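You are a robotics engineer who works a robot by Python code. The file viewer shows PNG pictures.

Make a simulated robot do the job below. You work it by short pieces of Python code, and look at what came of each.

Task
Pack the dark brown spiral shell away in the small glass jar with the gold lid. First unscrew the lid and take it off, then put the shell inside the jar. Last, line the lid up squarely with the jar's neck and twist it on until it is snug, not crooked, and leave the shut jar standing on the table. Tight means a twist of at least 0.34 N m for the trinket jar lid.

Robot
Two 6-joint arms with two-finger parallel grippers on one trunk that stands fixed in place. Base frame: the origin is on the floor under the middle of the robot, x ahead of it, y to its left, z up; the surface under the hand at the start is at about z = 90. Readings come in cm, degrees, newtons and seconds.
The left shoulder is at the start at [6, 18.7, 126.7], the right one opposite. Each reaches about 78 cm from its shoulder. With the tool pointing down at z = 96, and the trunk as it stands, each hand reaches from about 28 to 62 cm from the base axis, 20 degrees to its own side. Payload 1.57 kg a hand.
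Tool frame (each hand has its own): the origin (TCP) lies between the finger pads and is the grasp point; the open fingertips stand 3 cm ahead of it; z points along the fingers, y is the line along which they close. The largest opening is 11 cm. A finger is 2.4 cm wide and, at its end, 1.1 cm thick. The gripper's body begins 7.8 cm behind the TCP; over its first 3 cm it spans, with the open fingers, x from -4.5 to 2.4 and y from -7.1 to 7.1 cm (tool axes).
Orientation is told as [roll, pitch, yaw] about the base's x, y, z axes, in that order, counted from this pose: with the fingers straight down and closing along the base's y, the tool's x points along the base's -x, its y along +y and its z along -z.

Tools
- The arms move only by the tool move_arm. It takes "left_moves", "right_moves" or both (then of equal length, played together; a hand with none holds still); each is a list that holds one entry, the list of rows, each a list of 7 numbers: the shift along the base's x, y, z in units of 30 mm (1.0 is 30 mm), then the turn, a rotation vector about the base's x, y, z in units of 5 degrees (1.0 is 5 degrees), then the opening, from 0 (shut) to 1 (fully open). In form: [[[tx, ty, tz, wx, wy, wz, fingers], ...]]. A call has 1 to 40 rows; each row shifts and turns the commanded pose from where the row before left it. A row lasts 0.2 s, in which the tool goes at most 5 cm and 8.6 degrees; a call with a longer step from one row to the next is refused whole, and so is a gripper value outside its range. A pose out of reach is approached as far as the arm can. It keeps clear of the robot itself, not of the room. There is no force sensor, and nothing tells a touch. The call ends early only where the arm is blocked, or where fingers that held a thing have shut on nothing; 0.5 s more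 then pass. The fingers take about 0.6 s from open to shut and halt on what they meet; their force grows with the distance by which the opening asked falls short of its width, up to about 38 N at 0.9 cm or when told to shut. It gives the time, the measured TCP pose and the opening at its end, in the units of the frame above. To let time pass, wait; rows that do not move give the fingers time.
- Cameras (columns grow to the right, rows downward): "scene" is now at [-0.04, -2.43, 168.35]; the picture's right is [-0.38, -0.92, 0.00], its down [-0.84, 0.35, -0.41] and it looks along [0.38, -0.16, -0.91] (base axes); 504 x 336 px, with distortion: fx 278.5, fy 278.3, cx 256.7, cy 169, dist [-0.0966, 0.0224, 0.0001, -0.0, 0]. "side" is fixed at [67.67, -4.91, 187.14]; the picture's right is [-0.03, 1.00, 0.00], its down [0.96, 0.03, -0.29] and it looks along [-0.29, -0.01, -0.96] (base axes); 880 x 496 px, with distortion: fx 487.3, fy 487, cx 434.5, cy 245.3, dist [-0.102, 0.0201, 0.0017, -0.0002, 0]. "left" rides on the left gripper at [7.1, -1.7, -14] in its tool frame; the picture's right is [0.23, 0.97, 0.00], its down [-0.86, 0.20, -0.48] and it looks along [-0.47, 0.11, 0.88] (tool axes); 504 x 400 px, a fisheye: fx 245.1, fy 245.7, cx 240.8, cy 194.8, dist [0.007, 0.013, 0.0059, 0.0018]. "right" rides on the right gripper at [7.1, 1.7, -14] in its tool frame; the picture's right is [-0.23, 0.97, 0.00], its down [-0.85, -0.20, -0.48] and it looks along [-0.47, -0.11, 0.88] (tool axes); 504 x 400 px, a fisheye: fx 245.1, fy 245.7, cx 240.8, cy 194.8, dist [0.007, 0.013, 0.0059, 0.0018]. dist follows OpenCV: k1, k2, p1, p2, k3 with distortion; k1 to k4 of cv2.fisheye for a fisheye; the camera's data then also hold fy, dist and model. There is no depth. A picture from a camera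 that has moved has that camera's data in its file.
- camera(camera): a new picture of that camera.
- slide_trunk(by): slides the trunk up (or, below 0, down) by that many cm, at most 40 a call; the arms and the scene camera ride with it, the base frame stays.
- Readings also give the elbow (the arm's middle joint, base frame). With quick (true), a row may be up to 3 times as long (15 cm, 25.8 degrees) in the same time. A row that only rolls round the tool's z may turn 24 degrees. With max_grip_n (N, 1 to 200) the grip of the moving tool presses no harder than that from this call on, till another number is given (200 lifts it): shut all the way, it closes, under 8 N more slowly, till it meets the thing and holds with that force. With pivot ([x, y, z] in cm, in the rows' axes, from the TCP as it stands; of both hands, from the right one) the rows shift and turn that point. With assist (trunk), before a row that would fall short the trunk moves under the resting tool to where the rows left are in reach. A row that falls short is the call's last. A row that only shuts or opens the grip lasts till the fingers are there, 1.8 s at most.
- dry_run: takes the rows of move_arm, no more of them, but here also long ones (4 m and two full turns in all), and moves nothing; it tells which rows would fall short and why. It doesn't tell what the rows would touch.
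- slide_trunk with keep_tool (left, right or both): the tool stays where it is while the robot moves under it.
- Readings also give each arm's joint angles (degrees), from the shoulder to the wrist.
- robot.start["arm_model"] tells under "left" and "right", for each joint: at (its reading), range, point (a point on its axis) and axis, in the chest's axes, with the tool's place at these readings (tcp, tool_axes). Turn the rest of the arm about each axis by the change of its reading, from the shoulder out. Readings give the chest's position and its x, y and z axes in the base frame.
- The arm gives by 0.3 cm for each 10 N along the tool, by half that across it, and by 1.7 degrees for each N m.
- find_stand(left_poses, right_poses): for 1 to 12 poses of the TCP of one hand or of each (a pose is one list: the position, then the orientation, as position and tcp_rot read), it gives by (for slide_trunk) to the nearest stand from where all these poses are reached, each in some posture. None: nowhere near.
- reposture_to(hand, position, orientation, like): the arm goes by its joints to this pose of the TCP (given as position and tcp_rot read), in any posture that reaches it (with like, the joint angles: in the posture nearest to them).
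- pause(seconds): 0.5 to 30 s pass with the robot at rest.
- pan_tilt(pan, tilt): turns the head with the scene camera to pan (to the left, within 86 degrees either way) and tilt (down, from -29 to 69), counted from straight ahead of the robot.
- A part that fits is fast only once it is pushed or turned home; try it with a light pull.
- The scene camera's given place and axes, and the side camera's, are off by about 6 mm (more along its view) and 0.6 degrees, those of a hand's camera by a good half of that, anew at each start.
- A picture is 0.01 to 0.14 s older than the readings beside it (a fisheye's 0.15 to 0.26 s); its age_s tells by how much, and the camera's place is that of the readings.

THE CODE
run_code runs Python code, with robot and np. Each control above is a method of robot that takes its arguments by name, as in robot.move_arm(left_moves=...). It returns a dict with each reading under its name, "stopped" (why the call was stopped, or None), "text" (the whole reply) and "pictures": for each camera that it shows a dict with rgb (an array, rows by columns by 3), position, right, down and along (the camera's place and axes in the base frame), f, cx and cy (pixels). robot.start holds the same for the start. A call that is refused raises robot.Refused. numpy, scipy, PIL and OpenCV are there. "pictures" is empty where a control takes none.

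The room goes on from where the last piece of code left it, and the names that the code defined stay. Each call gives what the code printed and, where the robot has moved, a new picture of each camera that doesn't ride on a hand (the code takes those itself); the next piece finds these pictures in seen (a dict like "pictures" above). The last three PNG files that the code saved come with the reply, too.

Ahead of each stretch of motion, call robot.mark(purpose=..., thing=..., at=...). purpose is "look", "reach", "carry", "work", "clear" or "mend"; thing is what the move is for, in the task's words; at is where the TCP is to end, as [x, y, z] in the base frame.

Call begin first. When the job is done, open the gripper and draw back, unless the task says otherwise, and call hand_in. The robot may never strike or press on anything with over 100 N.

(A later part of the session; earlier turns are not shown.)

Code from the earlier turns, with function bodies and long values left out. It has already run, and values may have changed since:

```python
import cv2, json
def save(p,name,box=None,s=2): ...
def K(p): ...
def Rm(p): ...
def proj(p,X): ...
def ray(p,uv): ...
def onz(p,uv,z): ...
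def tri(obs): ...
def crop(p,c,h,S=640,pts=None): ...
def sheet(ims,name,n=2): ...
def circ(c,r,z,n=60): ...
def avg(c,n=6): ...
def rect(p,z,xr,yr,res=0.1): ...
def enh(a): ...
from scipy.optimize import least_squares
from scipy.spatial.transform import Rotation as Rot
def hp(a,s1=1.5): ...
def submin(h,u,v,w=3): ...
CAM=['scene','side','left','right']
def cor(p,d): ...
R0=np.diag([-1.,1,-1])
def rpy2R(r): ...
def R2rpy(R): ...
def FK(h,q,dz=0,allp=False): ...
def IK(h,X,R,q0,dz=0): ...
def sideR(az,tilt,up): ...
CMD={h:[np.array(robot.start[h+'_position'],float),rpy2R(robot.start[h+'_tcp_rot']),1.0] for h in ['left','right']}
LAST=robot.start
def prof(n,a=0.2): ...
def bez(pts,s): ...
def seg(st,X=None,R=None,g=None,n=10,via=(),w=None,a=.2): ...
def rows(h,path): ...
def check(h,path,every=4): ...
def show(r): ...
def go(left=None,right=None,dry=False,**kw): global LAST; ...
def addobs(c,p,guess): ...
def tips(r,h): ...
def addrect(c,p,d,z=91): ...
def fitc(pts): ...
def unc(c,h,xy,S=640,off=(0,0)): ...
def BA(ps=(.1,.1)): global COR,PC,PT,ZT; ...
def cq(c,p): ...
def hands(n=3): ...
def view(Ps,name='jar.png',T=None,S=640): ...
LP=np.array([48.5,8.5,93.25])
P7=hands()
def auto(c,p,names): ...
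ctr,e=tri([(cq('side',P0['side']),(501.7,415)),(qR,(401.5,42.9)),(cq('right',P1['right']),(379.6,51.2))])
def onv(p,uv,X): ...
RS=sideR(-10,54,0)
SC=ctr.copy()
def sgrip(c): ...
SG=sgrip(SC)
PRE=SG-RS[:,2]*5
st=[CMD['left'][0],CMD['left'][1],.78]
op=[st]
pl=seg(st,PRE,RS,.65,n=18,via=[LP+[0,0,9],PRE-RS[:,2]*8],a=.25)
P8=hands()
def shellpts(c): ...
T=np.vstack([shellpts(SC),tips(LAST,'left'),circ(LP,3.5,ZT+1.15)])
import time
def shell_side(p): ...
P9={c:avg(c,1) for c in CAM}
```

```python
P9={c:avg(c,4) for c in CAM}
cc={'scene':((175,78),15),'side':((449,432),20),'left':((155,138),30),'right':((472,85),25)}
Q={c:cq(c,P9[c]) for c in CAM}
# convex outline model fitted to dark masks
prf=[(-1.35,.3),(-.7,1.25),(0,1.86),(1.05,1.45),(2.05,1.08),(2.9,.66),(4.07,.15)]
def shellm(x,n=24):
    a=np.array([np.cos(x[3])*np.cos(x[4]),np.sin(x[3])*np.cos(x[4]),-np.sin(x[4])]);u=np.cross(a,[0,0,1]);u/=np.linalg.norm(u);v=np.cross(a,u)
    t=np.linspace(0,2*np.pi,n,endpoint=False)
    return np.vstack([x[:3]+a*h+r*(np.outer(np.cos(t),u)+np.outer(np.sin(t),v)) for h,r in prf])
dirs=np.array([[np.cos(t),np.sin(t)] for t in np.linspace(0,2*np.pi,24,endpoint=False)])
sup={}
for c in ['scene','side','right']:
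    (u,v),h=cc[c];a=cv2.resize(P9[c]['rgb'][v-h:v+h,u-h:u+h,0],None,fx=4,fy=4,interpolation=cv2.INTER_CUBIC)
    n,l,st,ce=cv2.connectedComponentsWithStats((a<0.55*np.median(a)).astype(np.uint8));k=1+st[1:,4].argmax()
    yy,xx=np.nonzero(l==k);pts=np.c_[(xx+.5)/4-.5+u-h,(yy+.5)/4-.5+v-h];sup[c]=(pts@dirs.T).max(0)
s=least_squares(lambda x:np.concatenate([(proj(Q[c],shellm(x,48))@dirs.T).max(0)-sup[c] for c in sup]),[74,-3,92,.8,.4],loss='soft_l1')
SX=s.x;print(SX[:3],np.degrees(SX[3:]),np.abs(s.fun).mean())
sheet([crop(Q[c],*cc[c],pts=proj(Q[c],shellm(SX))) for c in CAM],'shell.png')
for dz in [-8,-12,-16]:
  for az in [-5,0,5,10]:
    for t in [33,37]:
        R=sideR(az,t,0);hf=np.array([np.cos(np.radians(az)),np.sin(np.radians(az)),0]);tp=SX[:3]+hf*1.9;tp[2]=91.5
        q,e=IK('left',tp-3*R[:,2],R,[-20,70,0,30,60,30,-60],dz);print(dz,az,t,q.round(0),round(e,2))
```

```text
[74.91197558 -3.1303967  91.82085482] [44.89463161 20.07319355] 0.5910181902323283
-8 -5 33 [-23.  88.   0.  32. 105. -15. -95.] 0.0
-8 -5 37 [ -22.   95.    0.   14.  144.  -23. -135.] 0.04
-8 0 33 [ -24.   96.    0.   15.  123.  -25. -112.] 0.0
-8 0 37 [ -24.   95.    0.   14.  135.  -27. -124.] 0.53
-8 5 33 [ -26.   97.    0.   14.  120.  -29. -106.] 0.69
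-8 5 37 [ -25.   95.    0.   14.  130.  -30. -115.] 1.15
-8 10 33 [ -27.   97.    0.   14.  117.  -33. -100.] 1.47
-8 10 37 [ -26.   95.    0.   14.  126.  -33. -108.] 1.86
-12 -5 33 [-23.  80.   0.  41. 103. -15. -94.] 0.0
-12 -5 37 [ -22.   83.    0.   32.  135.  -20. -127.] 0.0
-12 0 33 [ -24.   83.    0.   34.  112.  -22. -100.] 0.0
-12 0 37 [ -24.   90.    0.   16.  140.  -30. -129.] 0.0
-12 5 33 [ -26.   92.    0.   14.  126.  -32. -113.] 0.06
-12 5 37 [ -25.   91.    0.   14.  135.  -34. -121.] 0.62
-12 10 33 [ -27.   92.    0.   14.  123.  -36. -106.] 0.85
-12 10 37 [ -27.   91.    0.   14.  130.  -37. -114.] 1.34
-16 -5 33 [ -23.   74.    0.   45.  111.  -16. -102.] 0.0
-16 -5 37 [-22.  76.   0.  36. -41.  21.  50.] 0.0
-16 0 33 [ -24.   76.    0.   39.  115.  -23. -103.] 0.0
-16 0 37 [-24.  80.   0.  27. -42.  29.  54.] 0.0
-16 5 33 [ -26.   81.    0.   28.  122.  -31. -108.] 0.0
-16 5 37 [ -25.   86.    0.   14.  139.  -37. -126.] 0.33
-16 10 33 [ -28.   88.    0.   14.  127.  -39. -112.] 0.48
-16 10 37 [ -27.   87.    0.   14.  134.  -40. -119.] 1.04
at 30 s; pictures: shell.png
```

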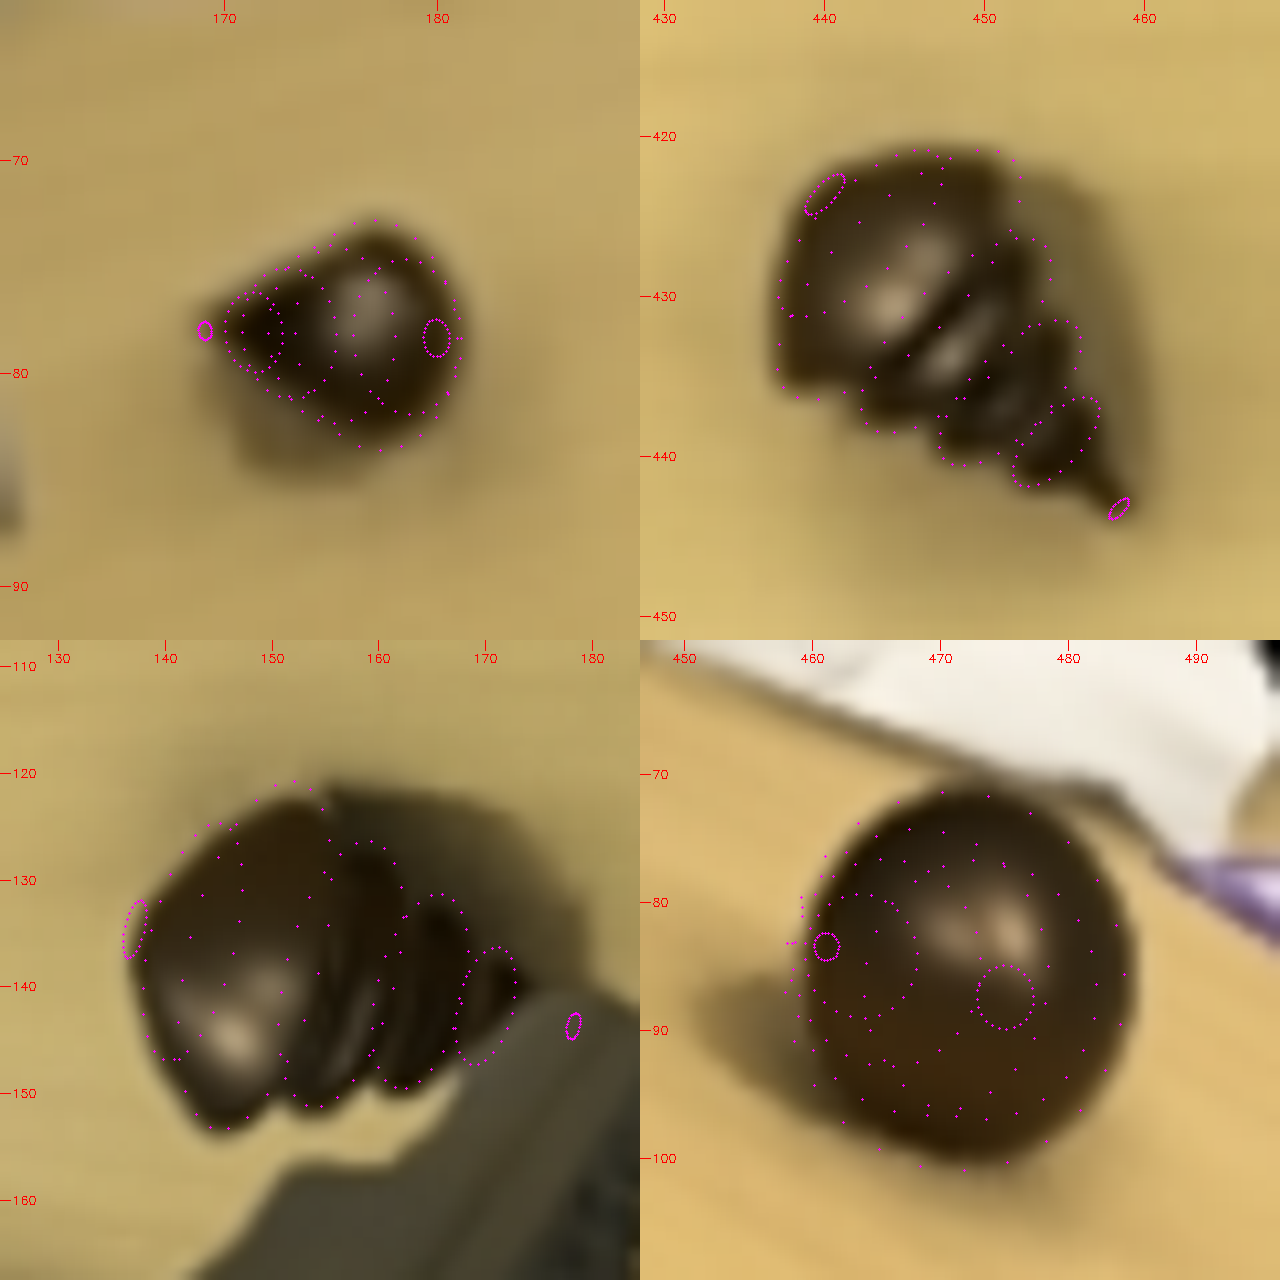

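```python
RS=sideR(0,35,0); tp=np.array([SX[0]+1.6,SX[1]+.47,91.5]); SG=tp-3*RS[:,2]; print(SG)
print(robot.find_stand(left_poses=[[*map(float,SG),*map(float,R2rpy(RS))]])['text'])
robot.mark(purpose='reach',thing='dark brown spiral shell',at=SG.tolist())
r=robot.slide_trunk(by=-7,keep_tool='both');LAST=r;show(r)
if r['stopped'] is None and np.abs(np.array(r['right_position'])-CMD['right'][0]).max()<.35:
    r=robot.slide_trunk(by=-7.5,keep_tool='both');LAST=r;show(r)
print(r['text'])
P10=hands()
sheet([crop(P9['right'],(236,160),100),crop(P10['right'],(236,160),100)],'jar.png')
```

```text
[74.05451945 -2.6603967  93.22072931]
by: None
t 31.4 stopped None chest [0.16, -0.11, 119.94]
left [68.2, 7.93, 100.09] [-0.1, -35.8, -9.8] gap 7.25 q [-9.9, 58.9, 0.0, 66.5, 0.2, 18.6, -0.1] 
   err [ 0.09 -0.04 -0.02] [-0.05  0.21  0.14]
right [43.63, -5.93, 93.53] [-0.6, 69.9, -105.4] gap 7.12 q [16.2, 69.7, 0.0, 106.4, 87.1, 70.2, 4.3] 
   err [-0.09  0.01  0.09] [-0.04  0.22  0.16]
t 33.2 stopped None chest [0.22, -0.08, 112.37]
left [68.18, 7.94, 100.06] [-0.1, -35.9, -9.9] gap 7.25 q [-9.9, 51.4, 0.0, 63.7, 0.1, 28.8, 0.0] 
   err [ 0.07 -0.03 -0.05] [-0.06  0.11  0.04]
right [43.56, -5.87, 93.51] [-0.6, 69.9, -105.4] gap 7.12 q [16.2, 54.9, 0.0, 115.2, 85.0, 70.6, 10.7] 
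   err [-0.16  0.07  0.07] [-0.04  0.22  0.16]
time: 33.2
left_position: [68.18, 7.94, 100.06]
left_tcp_rot: [-0.1, -35.9, -9.9]
left_finger_gap: 7.25
left_joint angles: [-9.9, 51.4, 0.0, 63.7, 0.1, 28.8, 0.0]
left_elbow: [30.08, 14.55, 127.78]
right_position: [43.56, -5.87, 93.51]
right_tcp_rot: [-0.6, 69.9, -105.4]
right_finger_gap: 7.12
right_joint angles: [16.2, 54.9, 0.0, 115.2, 85.0, 70.6, 10.7]
right_elbow: [30.22, -25.77, 126.07]
trunk travel left (down, up): [-65.0, 34.0]
chest position: [0.22, -0.08, 112.37]
chest axes: [[1.0, 0.0, -0.0021], [0.0, 1.0, 0.0005], [0.0021, -0.0005, 1.0]]
head pan, tilt: [-22.5, 66.0]
at 33 s; pictures: scene, side, jar.png
```

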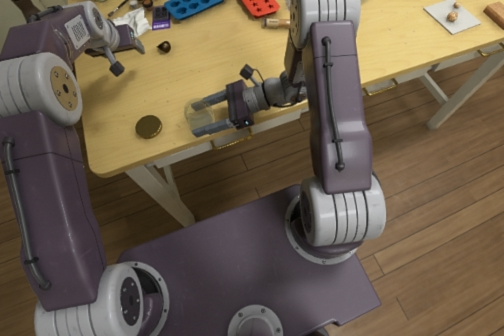

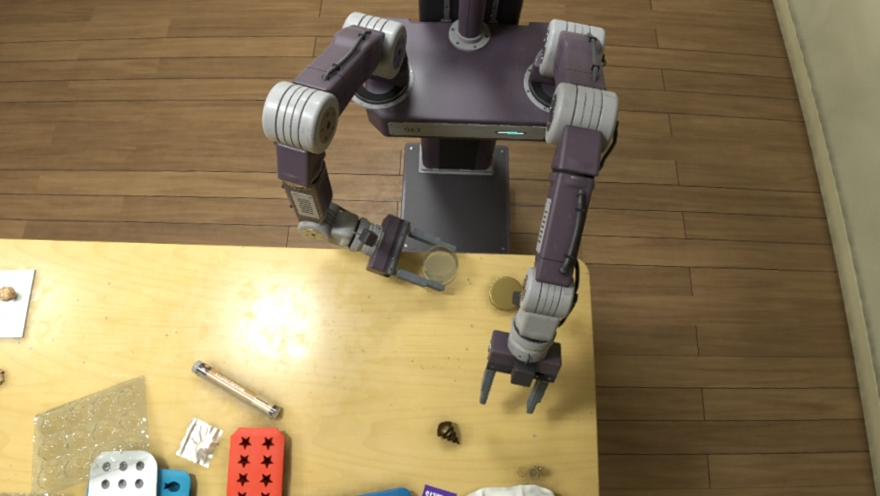

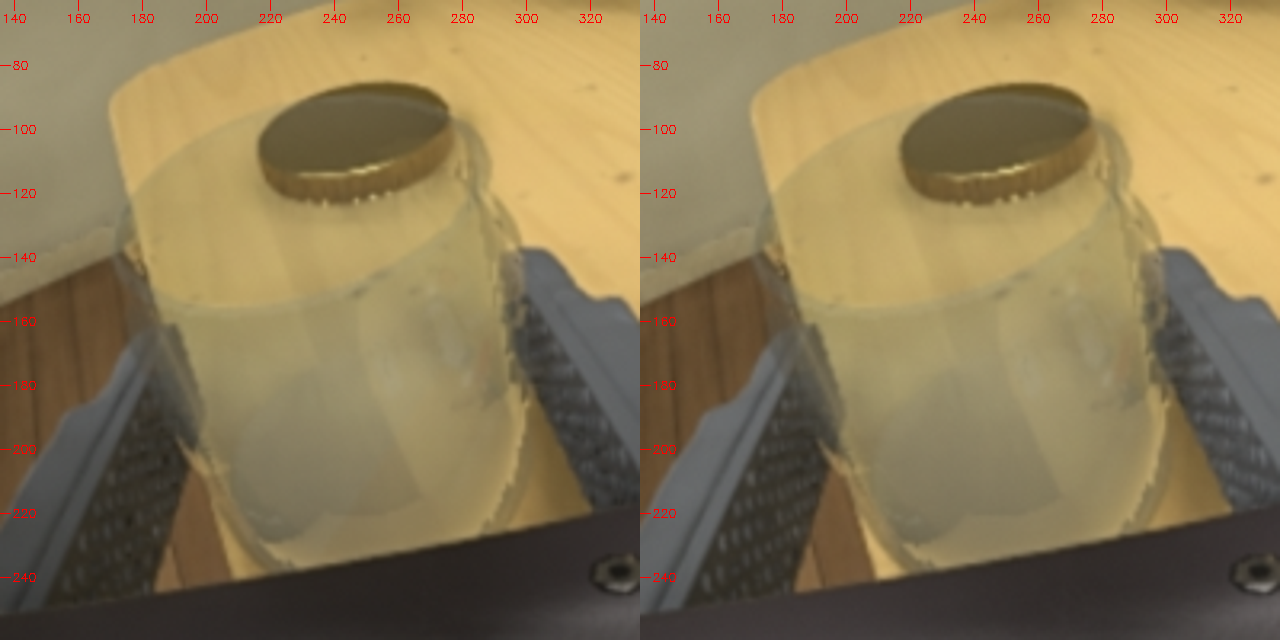

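```python
CMD['left'][0]=np.array(LAST['left_position'],float)
pl=seg(CMD['left'],SG,RS,.62,n=16,via=[(68,-2.6,100),SG+[-2.8,0,3]],a=.3)
Ra=CMD['left'][1];w=Rot.from_matrix(RS@Ra.T).as_rotvec()
for p,s in zip(pl,prof(16,.3)): p[1]=Rot.from_rotvec(w*(1-(1-s)**1.5)).as_matrix()@Ra
check('left',pl,1);go(pl,dry=True)
```

```text
left n 16 max step 1.79 2.44
0 [ 68.2   7.6 100.1] [-10.  52.   0.  63.  -0.  29.   0.] 0.0
1 [ 68.2   6.8 100. ] [-11.  52.   0.  63.  -2.  27.   3.] 0.0
2 [ 68.2   5.5 100. ] [-13.  52.   0.  64.  -6.  25.   9.] 0.0
3 [68.3  3.9 99.8] [-15.  53.   0.  65. -13.  23.  17.] 0.0
4 [68.6  2.2 99.5] [-18.  54.   0.  65. -21.  21.  28.] 0.0
5 [68.9  0.7 99. ] [-20.  55.   0.  64. -31.  20.  40.] 0.0
6 [69.4 -0.5 98.4] [-21.  57.   0.  63. -41.  19.  51.] 0.0
7 [70.  -1.3 97.7] [-22.  60.   0.  61. -49.  19.  60.] 0.0
8 [70.6 -1.9 97. ] [-23.  62.   0.  58. -56.  19.  68.] 0.0
9 [71.3 -2.3 96.2] [-24.  65.   0.  55. -61.  20.  73.] 0.0
10 [72.1 -2.5 95.4] [-24.  68.   0.  52. -64.  20.  77.] 0.0
11 [72.8 -2.6 94.6] [-24.  72.   0.  48. -65.  21.  78.] 0.0
12 [73.3 -2.7 94. ] [-24.  74.   0.  44. -64.  21.  77.] 0.0
13 [73.7 -2.7 93.6] [-24.  76.   0.  41. -62.  22.  75.] 0.0
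14 [74.  -2.7 93.3] [-24.  77.   0.  39. -61.  22.  73.] 0.0
15 [74.1 -2.7 93.2] [-24.  78.   0.  38. -60.  22.  72.] 0.0
every row is in reach
at 33 s; pictures: scene, side
```

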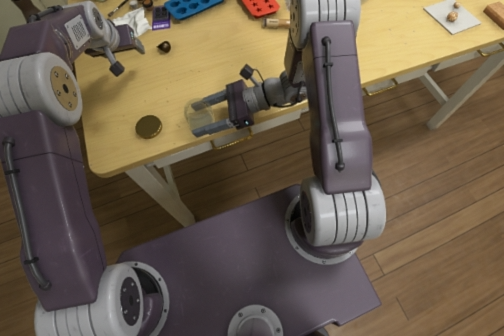

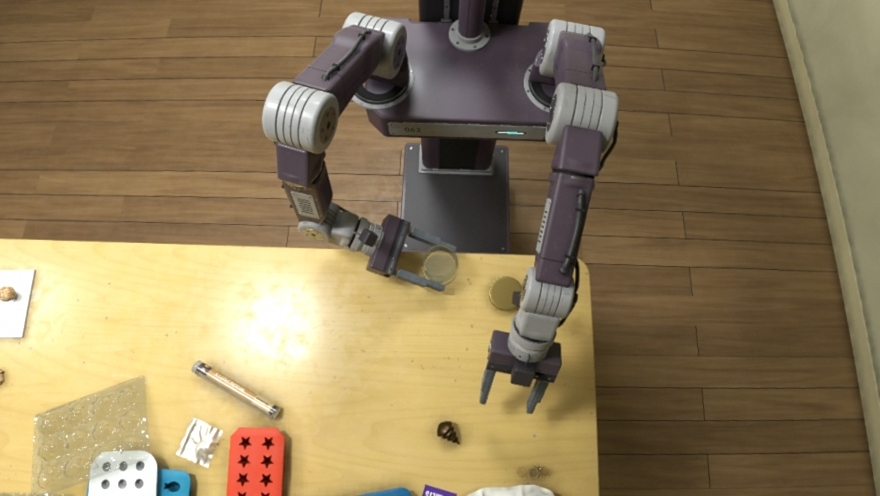

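```python
robot.mark(purpose='reach',thing='dark brown spiral shell',at=SG.tolist())
go(pl)
P11={c:avg(c,3) for c in CAM}
def vshell(Pp,X,T=None,name='shell.png'):
    ims=[]
    for c,h in [('scene',30),('side',35),('left',70),('right',60)]:
        q=cq(c,Pp[c]);ims.append(crop(q,proj(q,X)[0],h,pts=None if T is None else proj(q,T)))
    sheet(ims,name)
vshell(P11,SX[:3],np.vstack([shellm(SX,12),tips(LAST,'left')]))
```

```text
t 36.6 stopped None chest [0.23, -0.12, 112.37]
left [74.01, -2.9, 93.23] [-0.1, -54.8, 0.1] gap 6.95 q [-24.2, 77.0, 0.0, 39.5, -61.6, 22.4, 74.3] 
   err [-0.04 -0.24  0.01] [-0.06  0.2   0.02]
right [43.61, -5.86, 93.48] [-0.6, 69.9, -105.4] gap 7.12 q [16.1, 54.9, 0.0, 115.1, 85.1, 70.5, 10.7] 
   err [-0.11  0.08  0.04] [-0.04  0.22  0.16]
at 37 s; pictures: scene, side, shell.png
```

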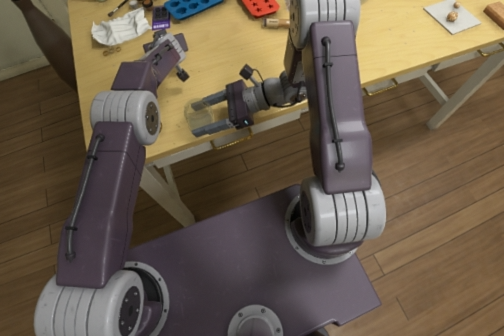

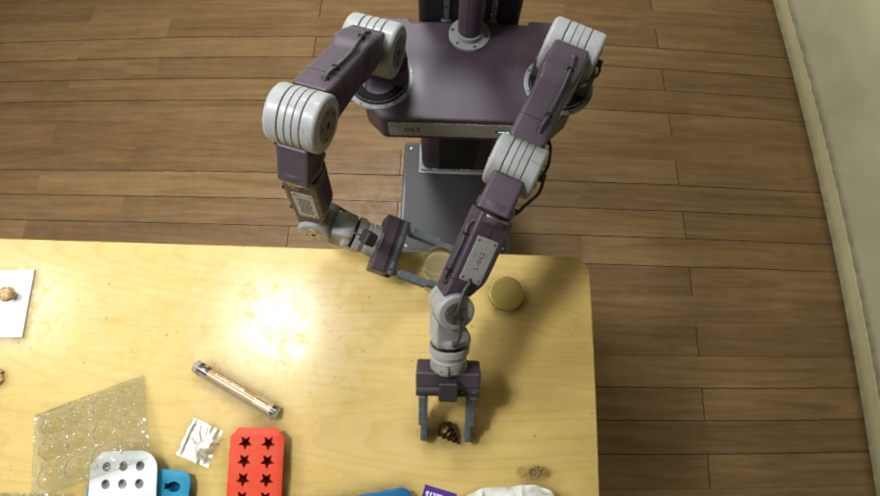

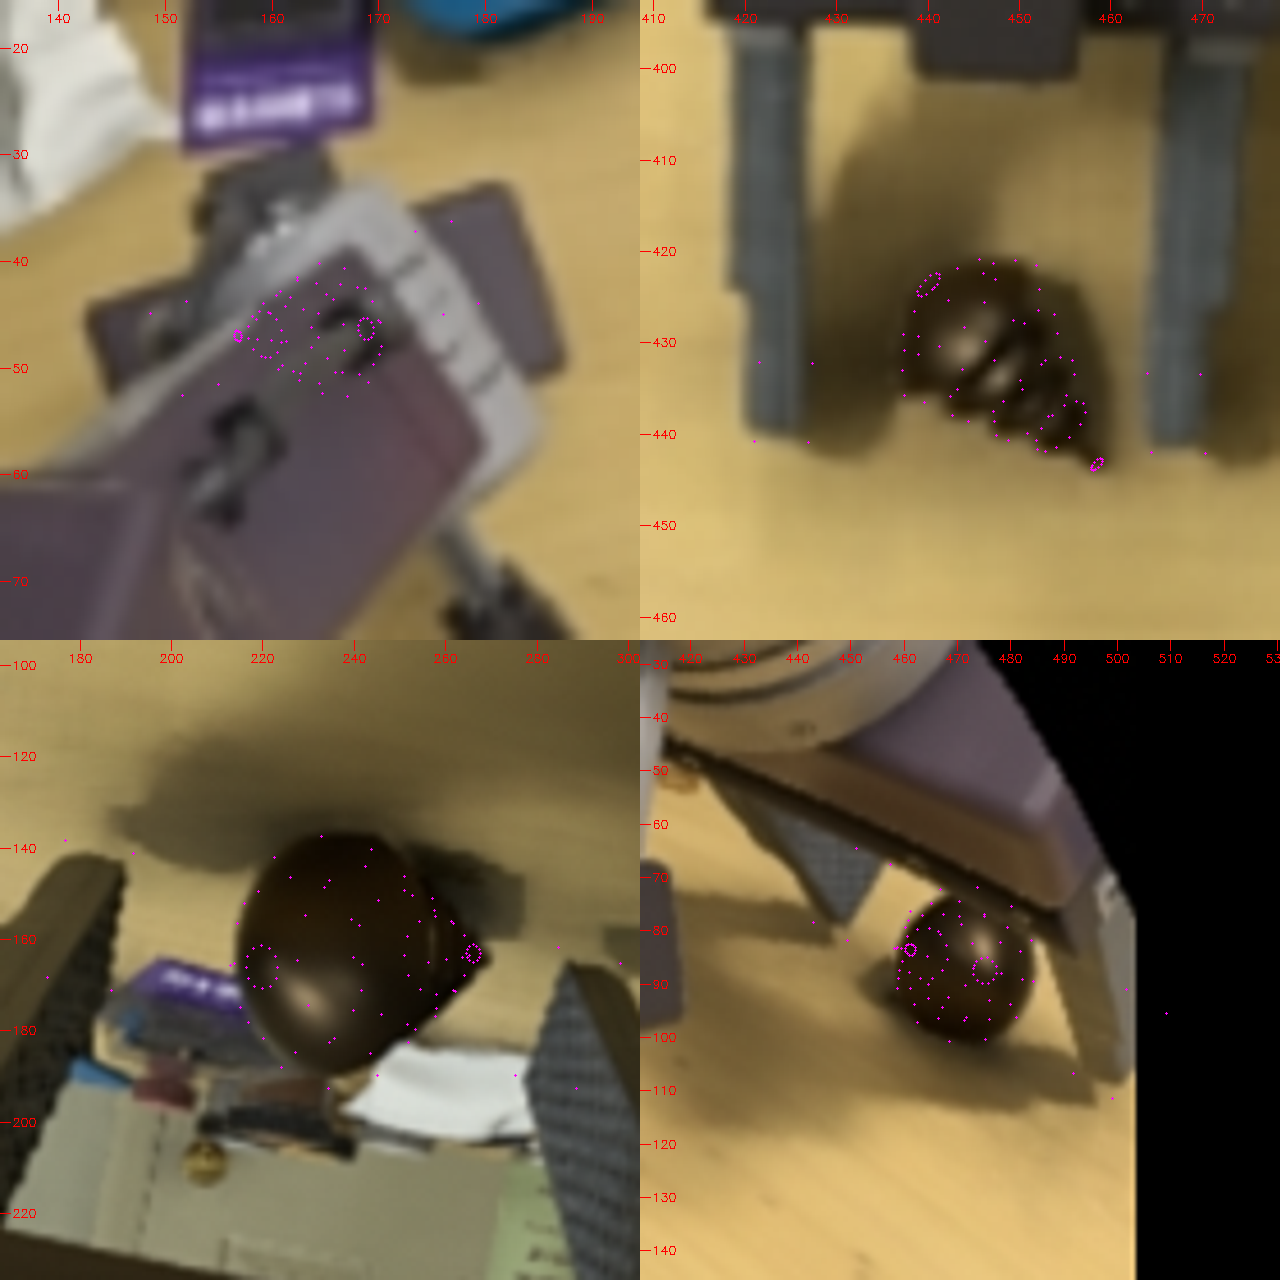

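```python
SG2=SG+[.35,.25,-.05]
robot.mark(purpose='reach',thing='dark brown spiral shell',at=SG2.tolist())
pl=seg(CMD['left'],SG2,g=.5,n=2,a=0);pl.append([pl[-1][0],pl[-1][1],0])
go(pl,max_grip_n=7.5)
P12={c:avg(c,3) for c in CAM}
vshell(P12,SX[:3],np.vstack([shellm(SX,12),tips(LAST,'left')]))
```

```text
t 39.4 stopped None chest [0.22, -0.12, 112.37]
left [74.39, -2.68, 93.07] [-0.2, -54.7, 0.2] gap 3.49 q [-23.7, 78.3, 0.0, 36.8, -58.1, 22.7, 70.4] 
   err [-0.01 -0.27 -0.1 ] [-0.12  0.3   0.04]
right [43.61, -5.85, 93.48] [-0.6, 69.9, -105.4] gap 7.12 q [16.1, 54.9, 0.0, 115.1, 85.1, 70.6, 10.7] 
   err [-0.11  0.09  0.04] [-0.04  0.22  0.16]
at 39 s; pictures: scene, side, shell.png
```

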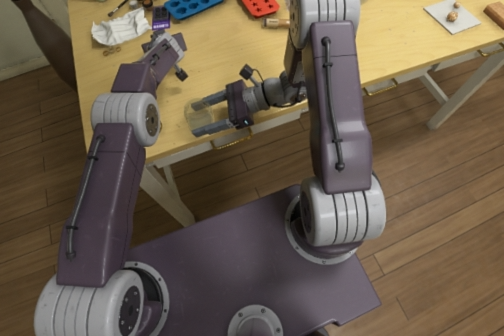

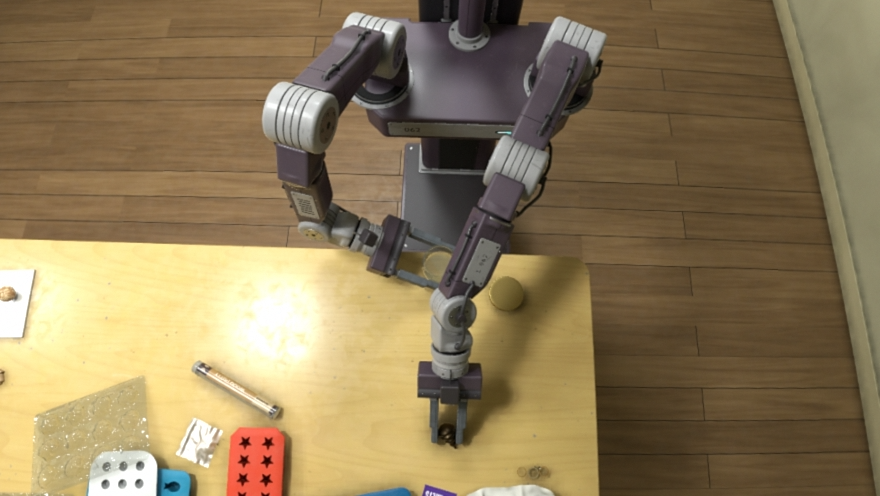

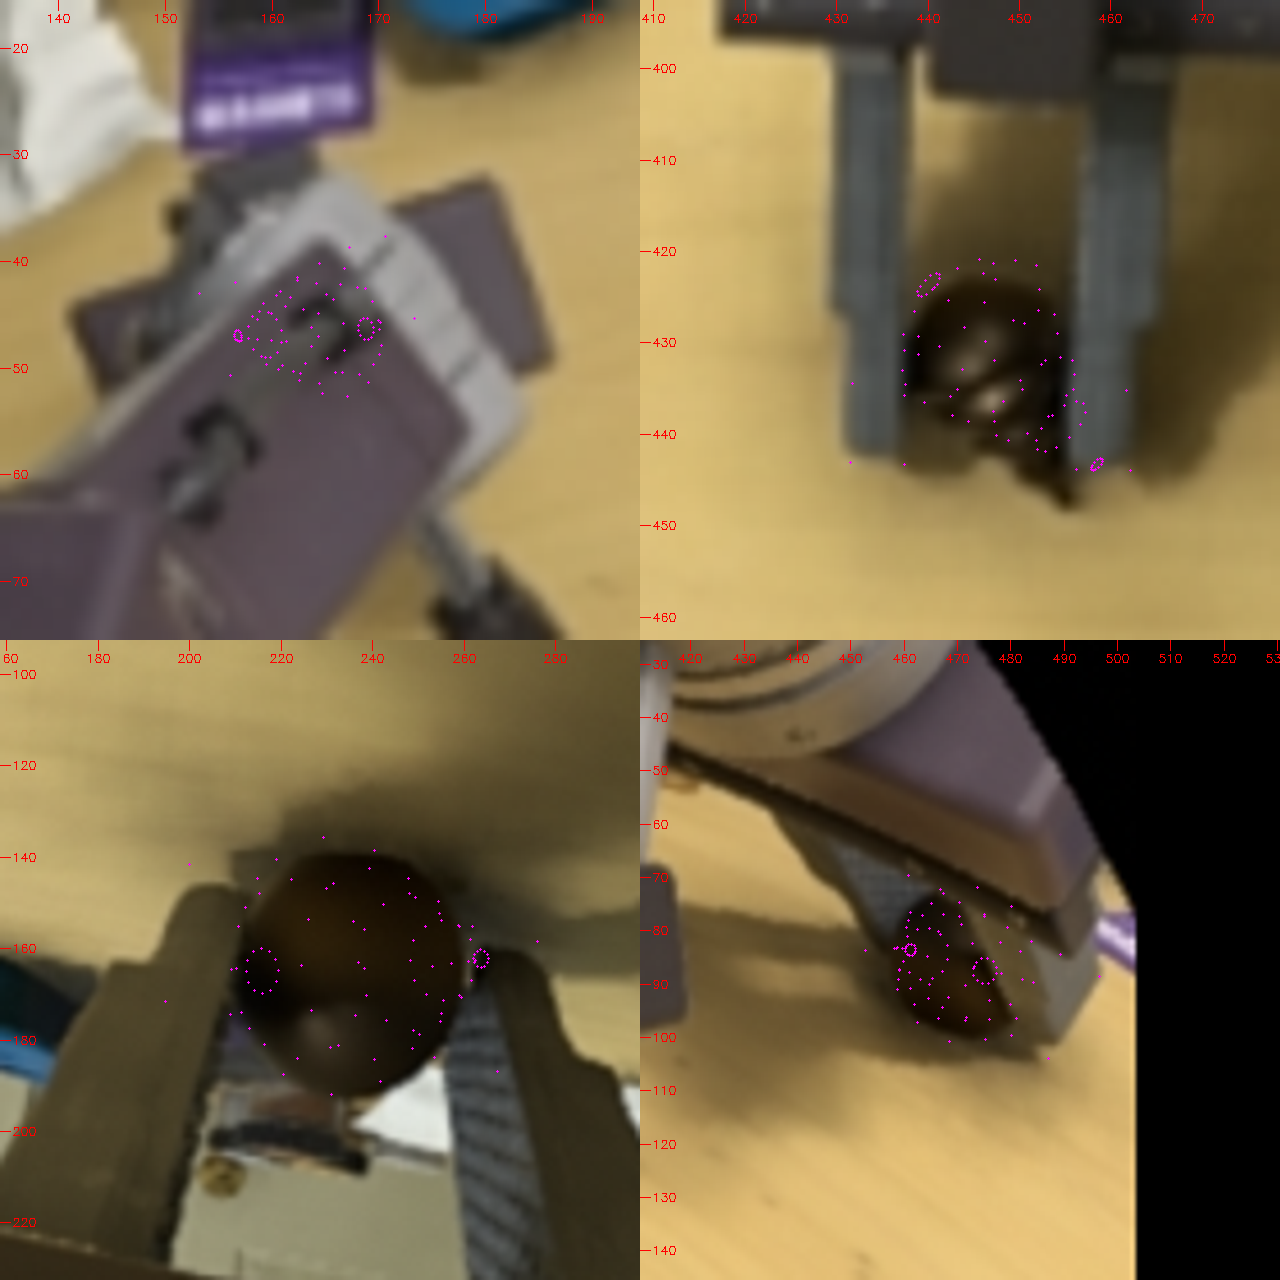

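```python
HV=np.array([43.8,-5.0,104.5]); RJ=rpy2R([0,0,70])
pl=seg(CMD['left'],HV,RJ,0,n=22,via=[SG2+[-3,0,9],(52,-5,108),HV+[0,0,2]],a=.25)
check('left',pl,3)
d=robot.dry_run(left_moves=rows('left',pl))['text'];print(d)
if 'every row is in reach' in d:
    robot.mark(purpose='carry',thing='dark brown spiral shell',at=[43.8,-5.0,101.])
    go(pl)
    P13={c:avg(c,3) for c in CAM}
    JM=np.array([43.86,-4.95,97.8])
    view([P13],T=np.vstack([circ(JM,3.17,97.8),tips(LAST,'left')]),S=800);save(P13['right'],'r.png')
```

```text
left n 22 max step 2.99 5.25
0 [74.3 -2.4 93.4] [-23.  79.   0.  35. -56.  23.  68.] 0.0
3 [72.7 -2.5 96.2] [-25.  73.   0.  39. -47.  30.  66.] 0.0
6 [ 66.5  -3.1 101. ] [-29.  59.   0.  51. -39.  42.  72.] 0.0
9 [ 58.3  -3.9 104.3] [-33.  46.   0.  62. -30.  54.  81.] 0.0
12 [ 50.9  -4.6 105.8] [-36.  38.   0.  69. -21.  62.  90.] 0.0
15 [ 45.8  -4.9 105.8] [-36.  35.   0.  73. -11.  68.  97.] 0.0
18 [ 43.9  -5.  104.9] [-33.  36.   0.  72.  -3.  71. 101.] 0.0
21 [ 43.8  -5.  104.5] [-32.  37.   0.  71.   0.  72. 102.] 0.0
every row is in reach
t 43.9 stopped None chest [0.17, -0.12, 112.37]
left [43.84, -5.19, 104.56] [0.0, -0.2, 69.7] gap 3.49 q [-32.4, 36.2, 0.0, 71.6, -0.1, 72.2, 102.2] 
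   err [ 0.04 -0.19  0.06] [ 0.19 -0.07 -0.3 ]
right [43.61, -5.86, 93.48] [-0.6, 69.9, -105.4] gap 7.12 q [16.1, 55.0, 0.0, 115.0, 85.1, 70.5, 10.8] 
   err [-0.11  0.08  0.04] [-0.04  0.22  0.16]
at 44 s; pictures: scene, side, jar.png, r.png
```

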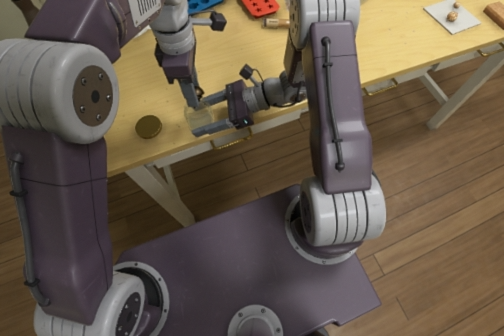

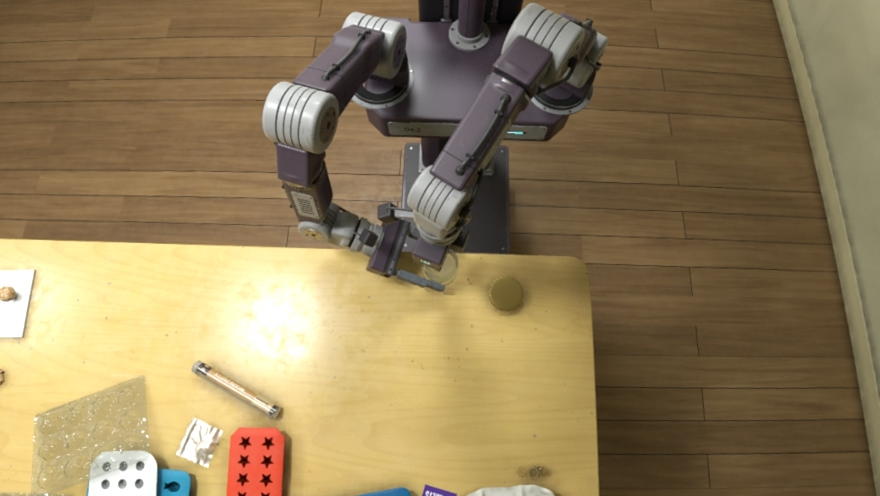

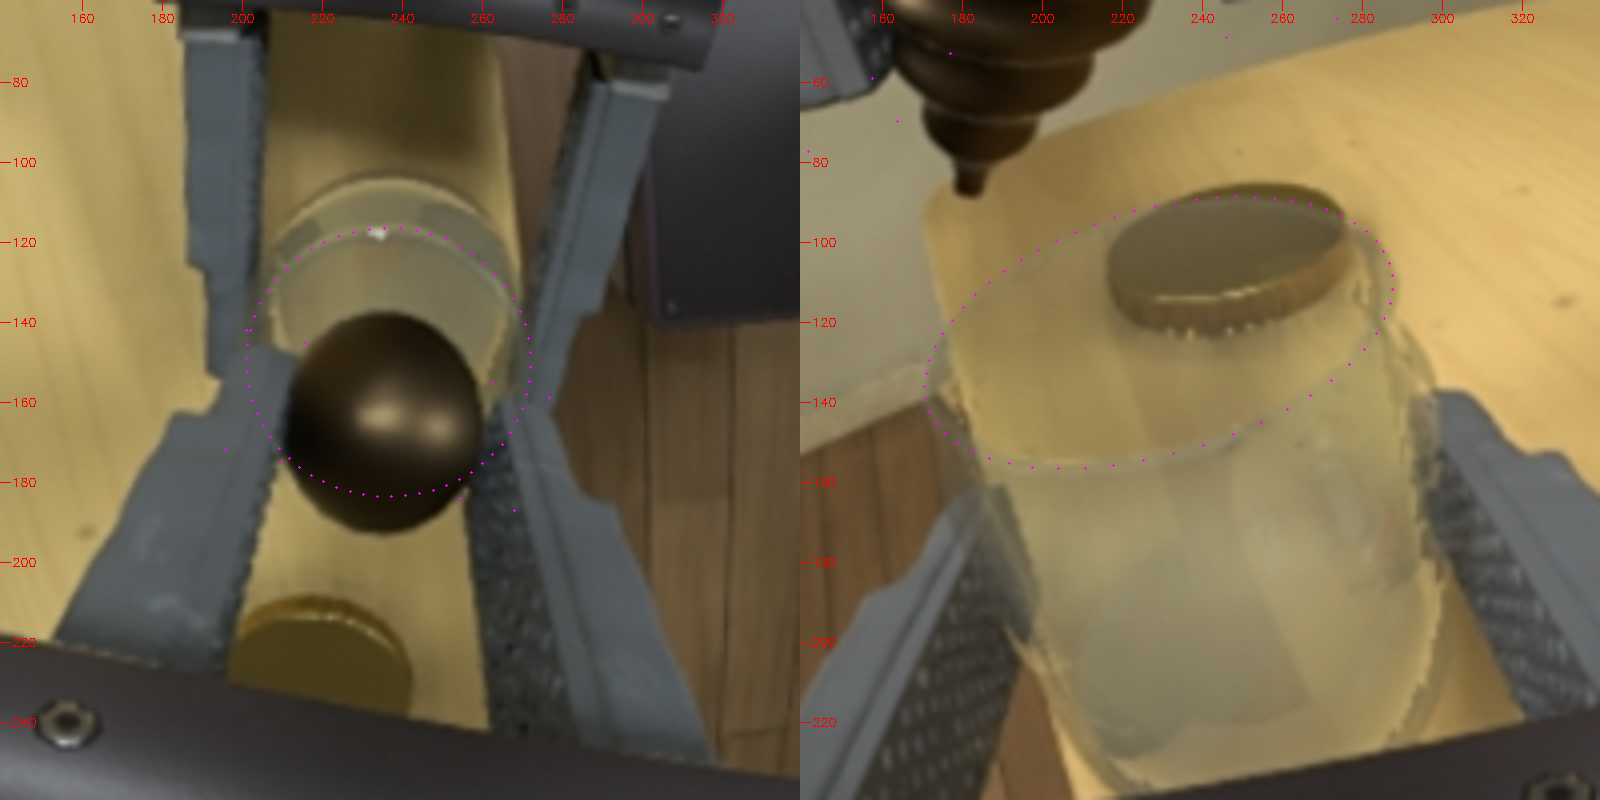

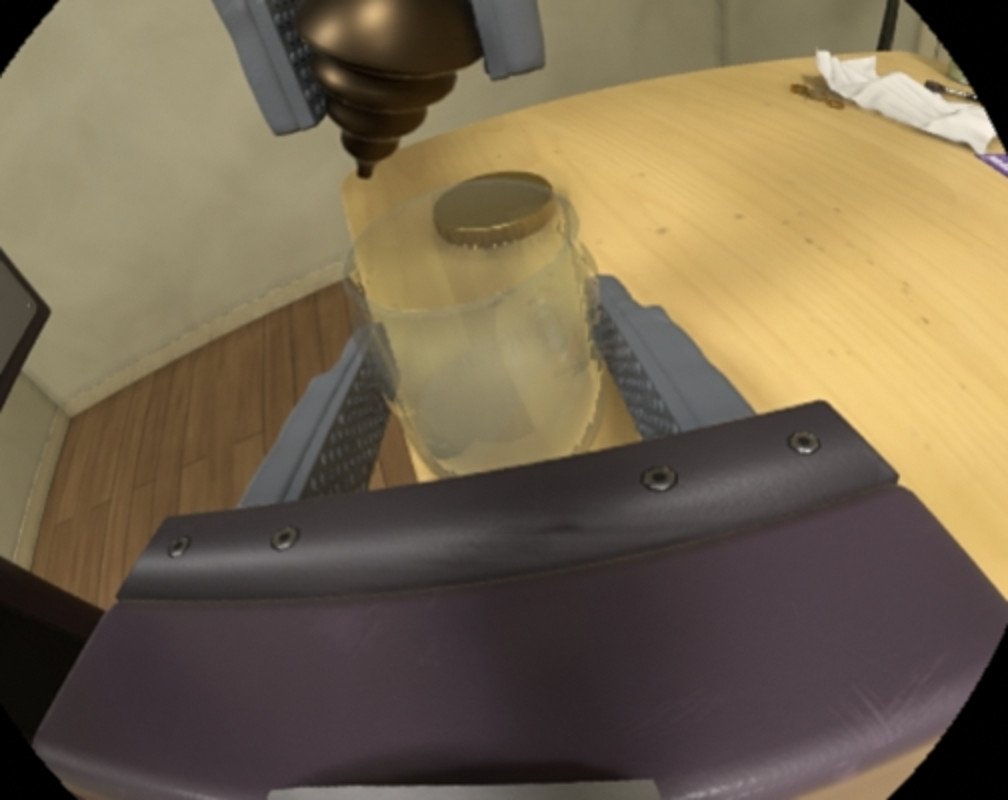

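```python
CMD['left'][0]=np.array(LAST['left_position'],float)
DP=np.array([43.95,-4.75,100.9])
robot.mark(purpose='carry',thing='dark brown spiral shell',at=DP.tolist())
go(seg(CMD['left'],DP,n=5,via=[DP+[0,0,1.8]],a=.3))
P14=hands(2)
robot.mark(purpose='clear',thing='dark brown spiral shell',at=DP.tolist())
go([[*CMD['left'][:2],.39]])
P15=hands(3)
view([P14,P15])
```

```text
t 45.4 stopped None chest [0.09, -0.12, 112.39]
left [44.0, -4.56, 100.95] [0.0, -0.2, 69.6] gap 3.49 q [-31.8, 37.7, 0.0, 77.3, -0.1, 64.9, 101.6] 
   err [0.05 0.19 0.05] [ 0.19 -0.07 -0.4 ]
right [43.61, -5.86, 93.48] [-0.6, 69.9, -105.4] gap 7.12 q [16.1, 55.0, 0.0, 115.0, 85.0, 70.5, 10.8] 
   err [-0.11  0.08  0.04] [-0.04  0.22  0.16]
t 45.9 stopped None chest [0.09, -0.12, 112.39]
left [44.02, -4.61, 100.95] [0.1, -0.1, 70.1] gap 4.28 q [-31.9, 37.8, 0.0, 77.0, -0.1, 65.1, 102.1] 
   err [0.07 0.14 0.05] [0.13 0.06 0.1 ]
right [43.61, -5.86, 93.48] [-0.6, 69.9, -105.4] gap 7.12 q [16.1, 55.0, 0.0, 115.0, 85.1, 70.5, 10.8] 
   err [-0.11  0.08  0.04] [-0.04  0.22  0.16]
at 46 s; pictures: scene, side, jar.png
```

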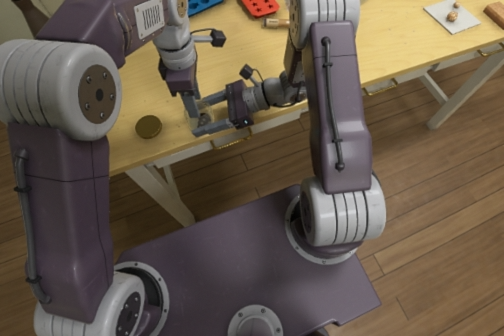

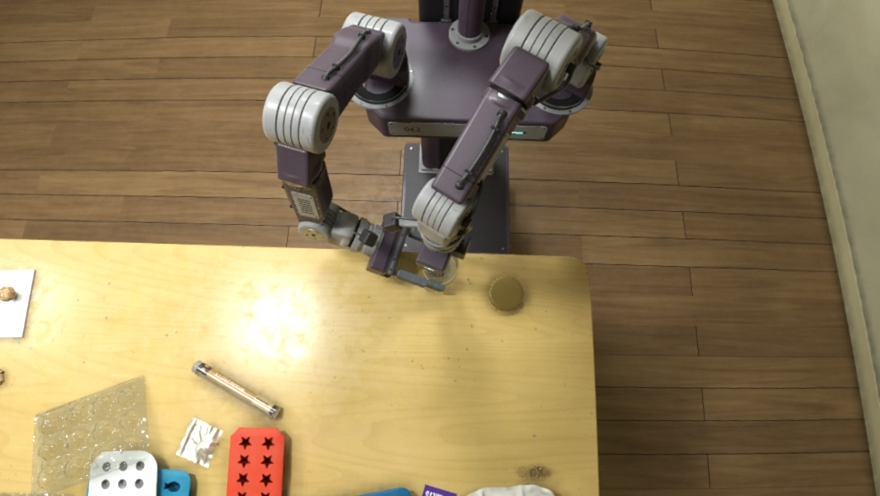

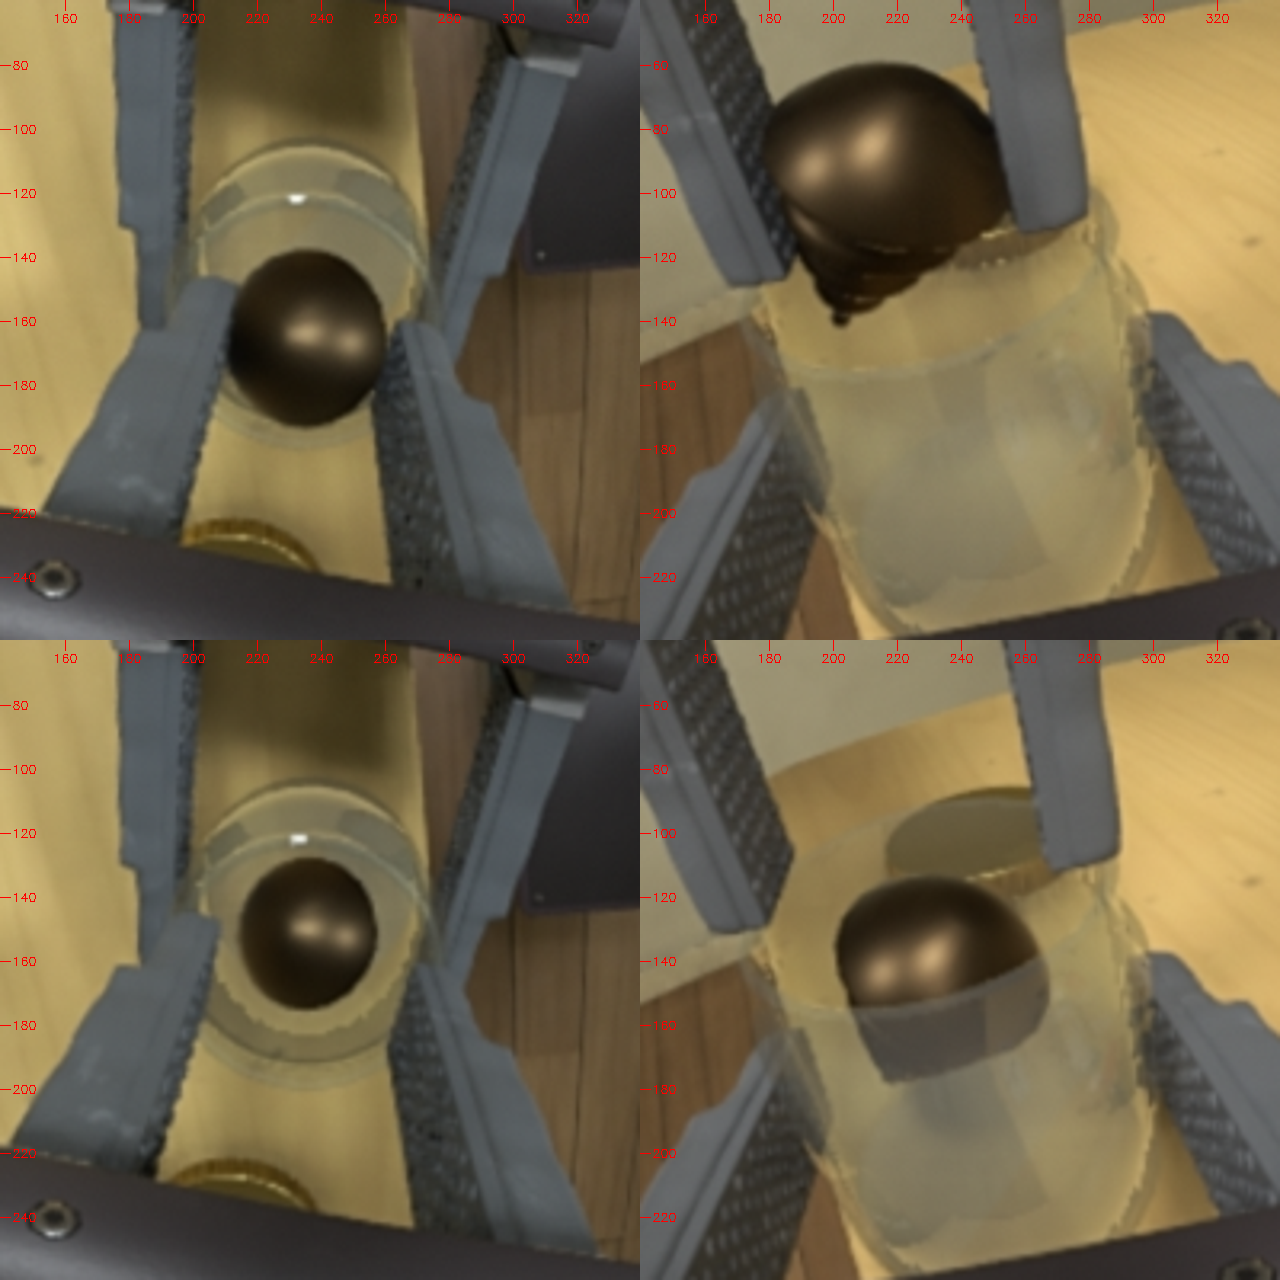

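```python
LP2=np.array([48.5,8.5,93.3])
pl=seg(CMD['left'],LP2+[0,0,.5],w=(0,0,25),g=.8,n=13,via=[DP+[0,0,4],(48.5,8.5,105),(48.5,8.5,98)],a=.25)
for i,p in enumerate(pl): p[2]=.39+(.8-.39)*np.clip((i-1)/6,0,1)
print([p[0].round(1).tolist() for p in pl])
robot.mark(purpose='reach',thing='gold lid',at=LP2.tolist())
go(pl)
P16=hands(3)
view([P7,P16],T=np.vstack([circ(LP2,3.5,ZT+1.15),tips(LAST,'left')]))
```

```text
[[44.0, -4.7, 101.1], [44.0, -4.5, 101.8], [44.4, -3.4, 102.7], [45.1, -1.4, 103.3], [45.9, 1.0, 103.3], [46.7, 3.3, 102.7], [47.4, 5.3, 101.7], [47.9, 6.9, 100.2], [48.3, 7.9, 98.4], [48.5, 8.4, 96.4], [48.5, 8.5, 94.9], [48.5, 8.5, 94.1], [48.5, 8.5, 93.8]]
t 48.8 stopped None chest [0.12, -0.08, 112.39]
left [48.46, 8.72, 93.56] [0.3, 0.0, 95.0] gap 8.79 q [-13.4, 42.4, 0.0, 86.2, 0.1, 51.5, 108.4] 
   err [-0.04  0.22 -0.24] [-0.03  0.3   0.  ]
right [43.61, -5.82, 93.48] [-0.6, 69.9, -105.4] gap 7.12 q [16.1, 55.0, 0.0, 115.1, 85.1, 70.5, 10.7] 
   err [-0.11  0.12  0.04] [-0.04  0.22  0.16]
at 49 s; pictures: scene, side, jar.png
```

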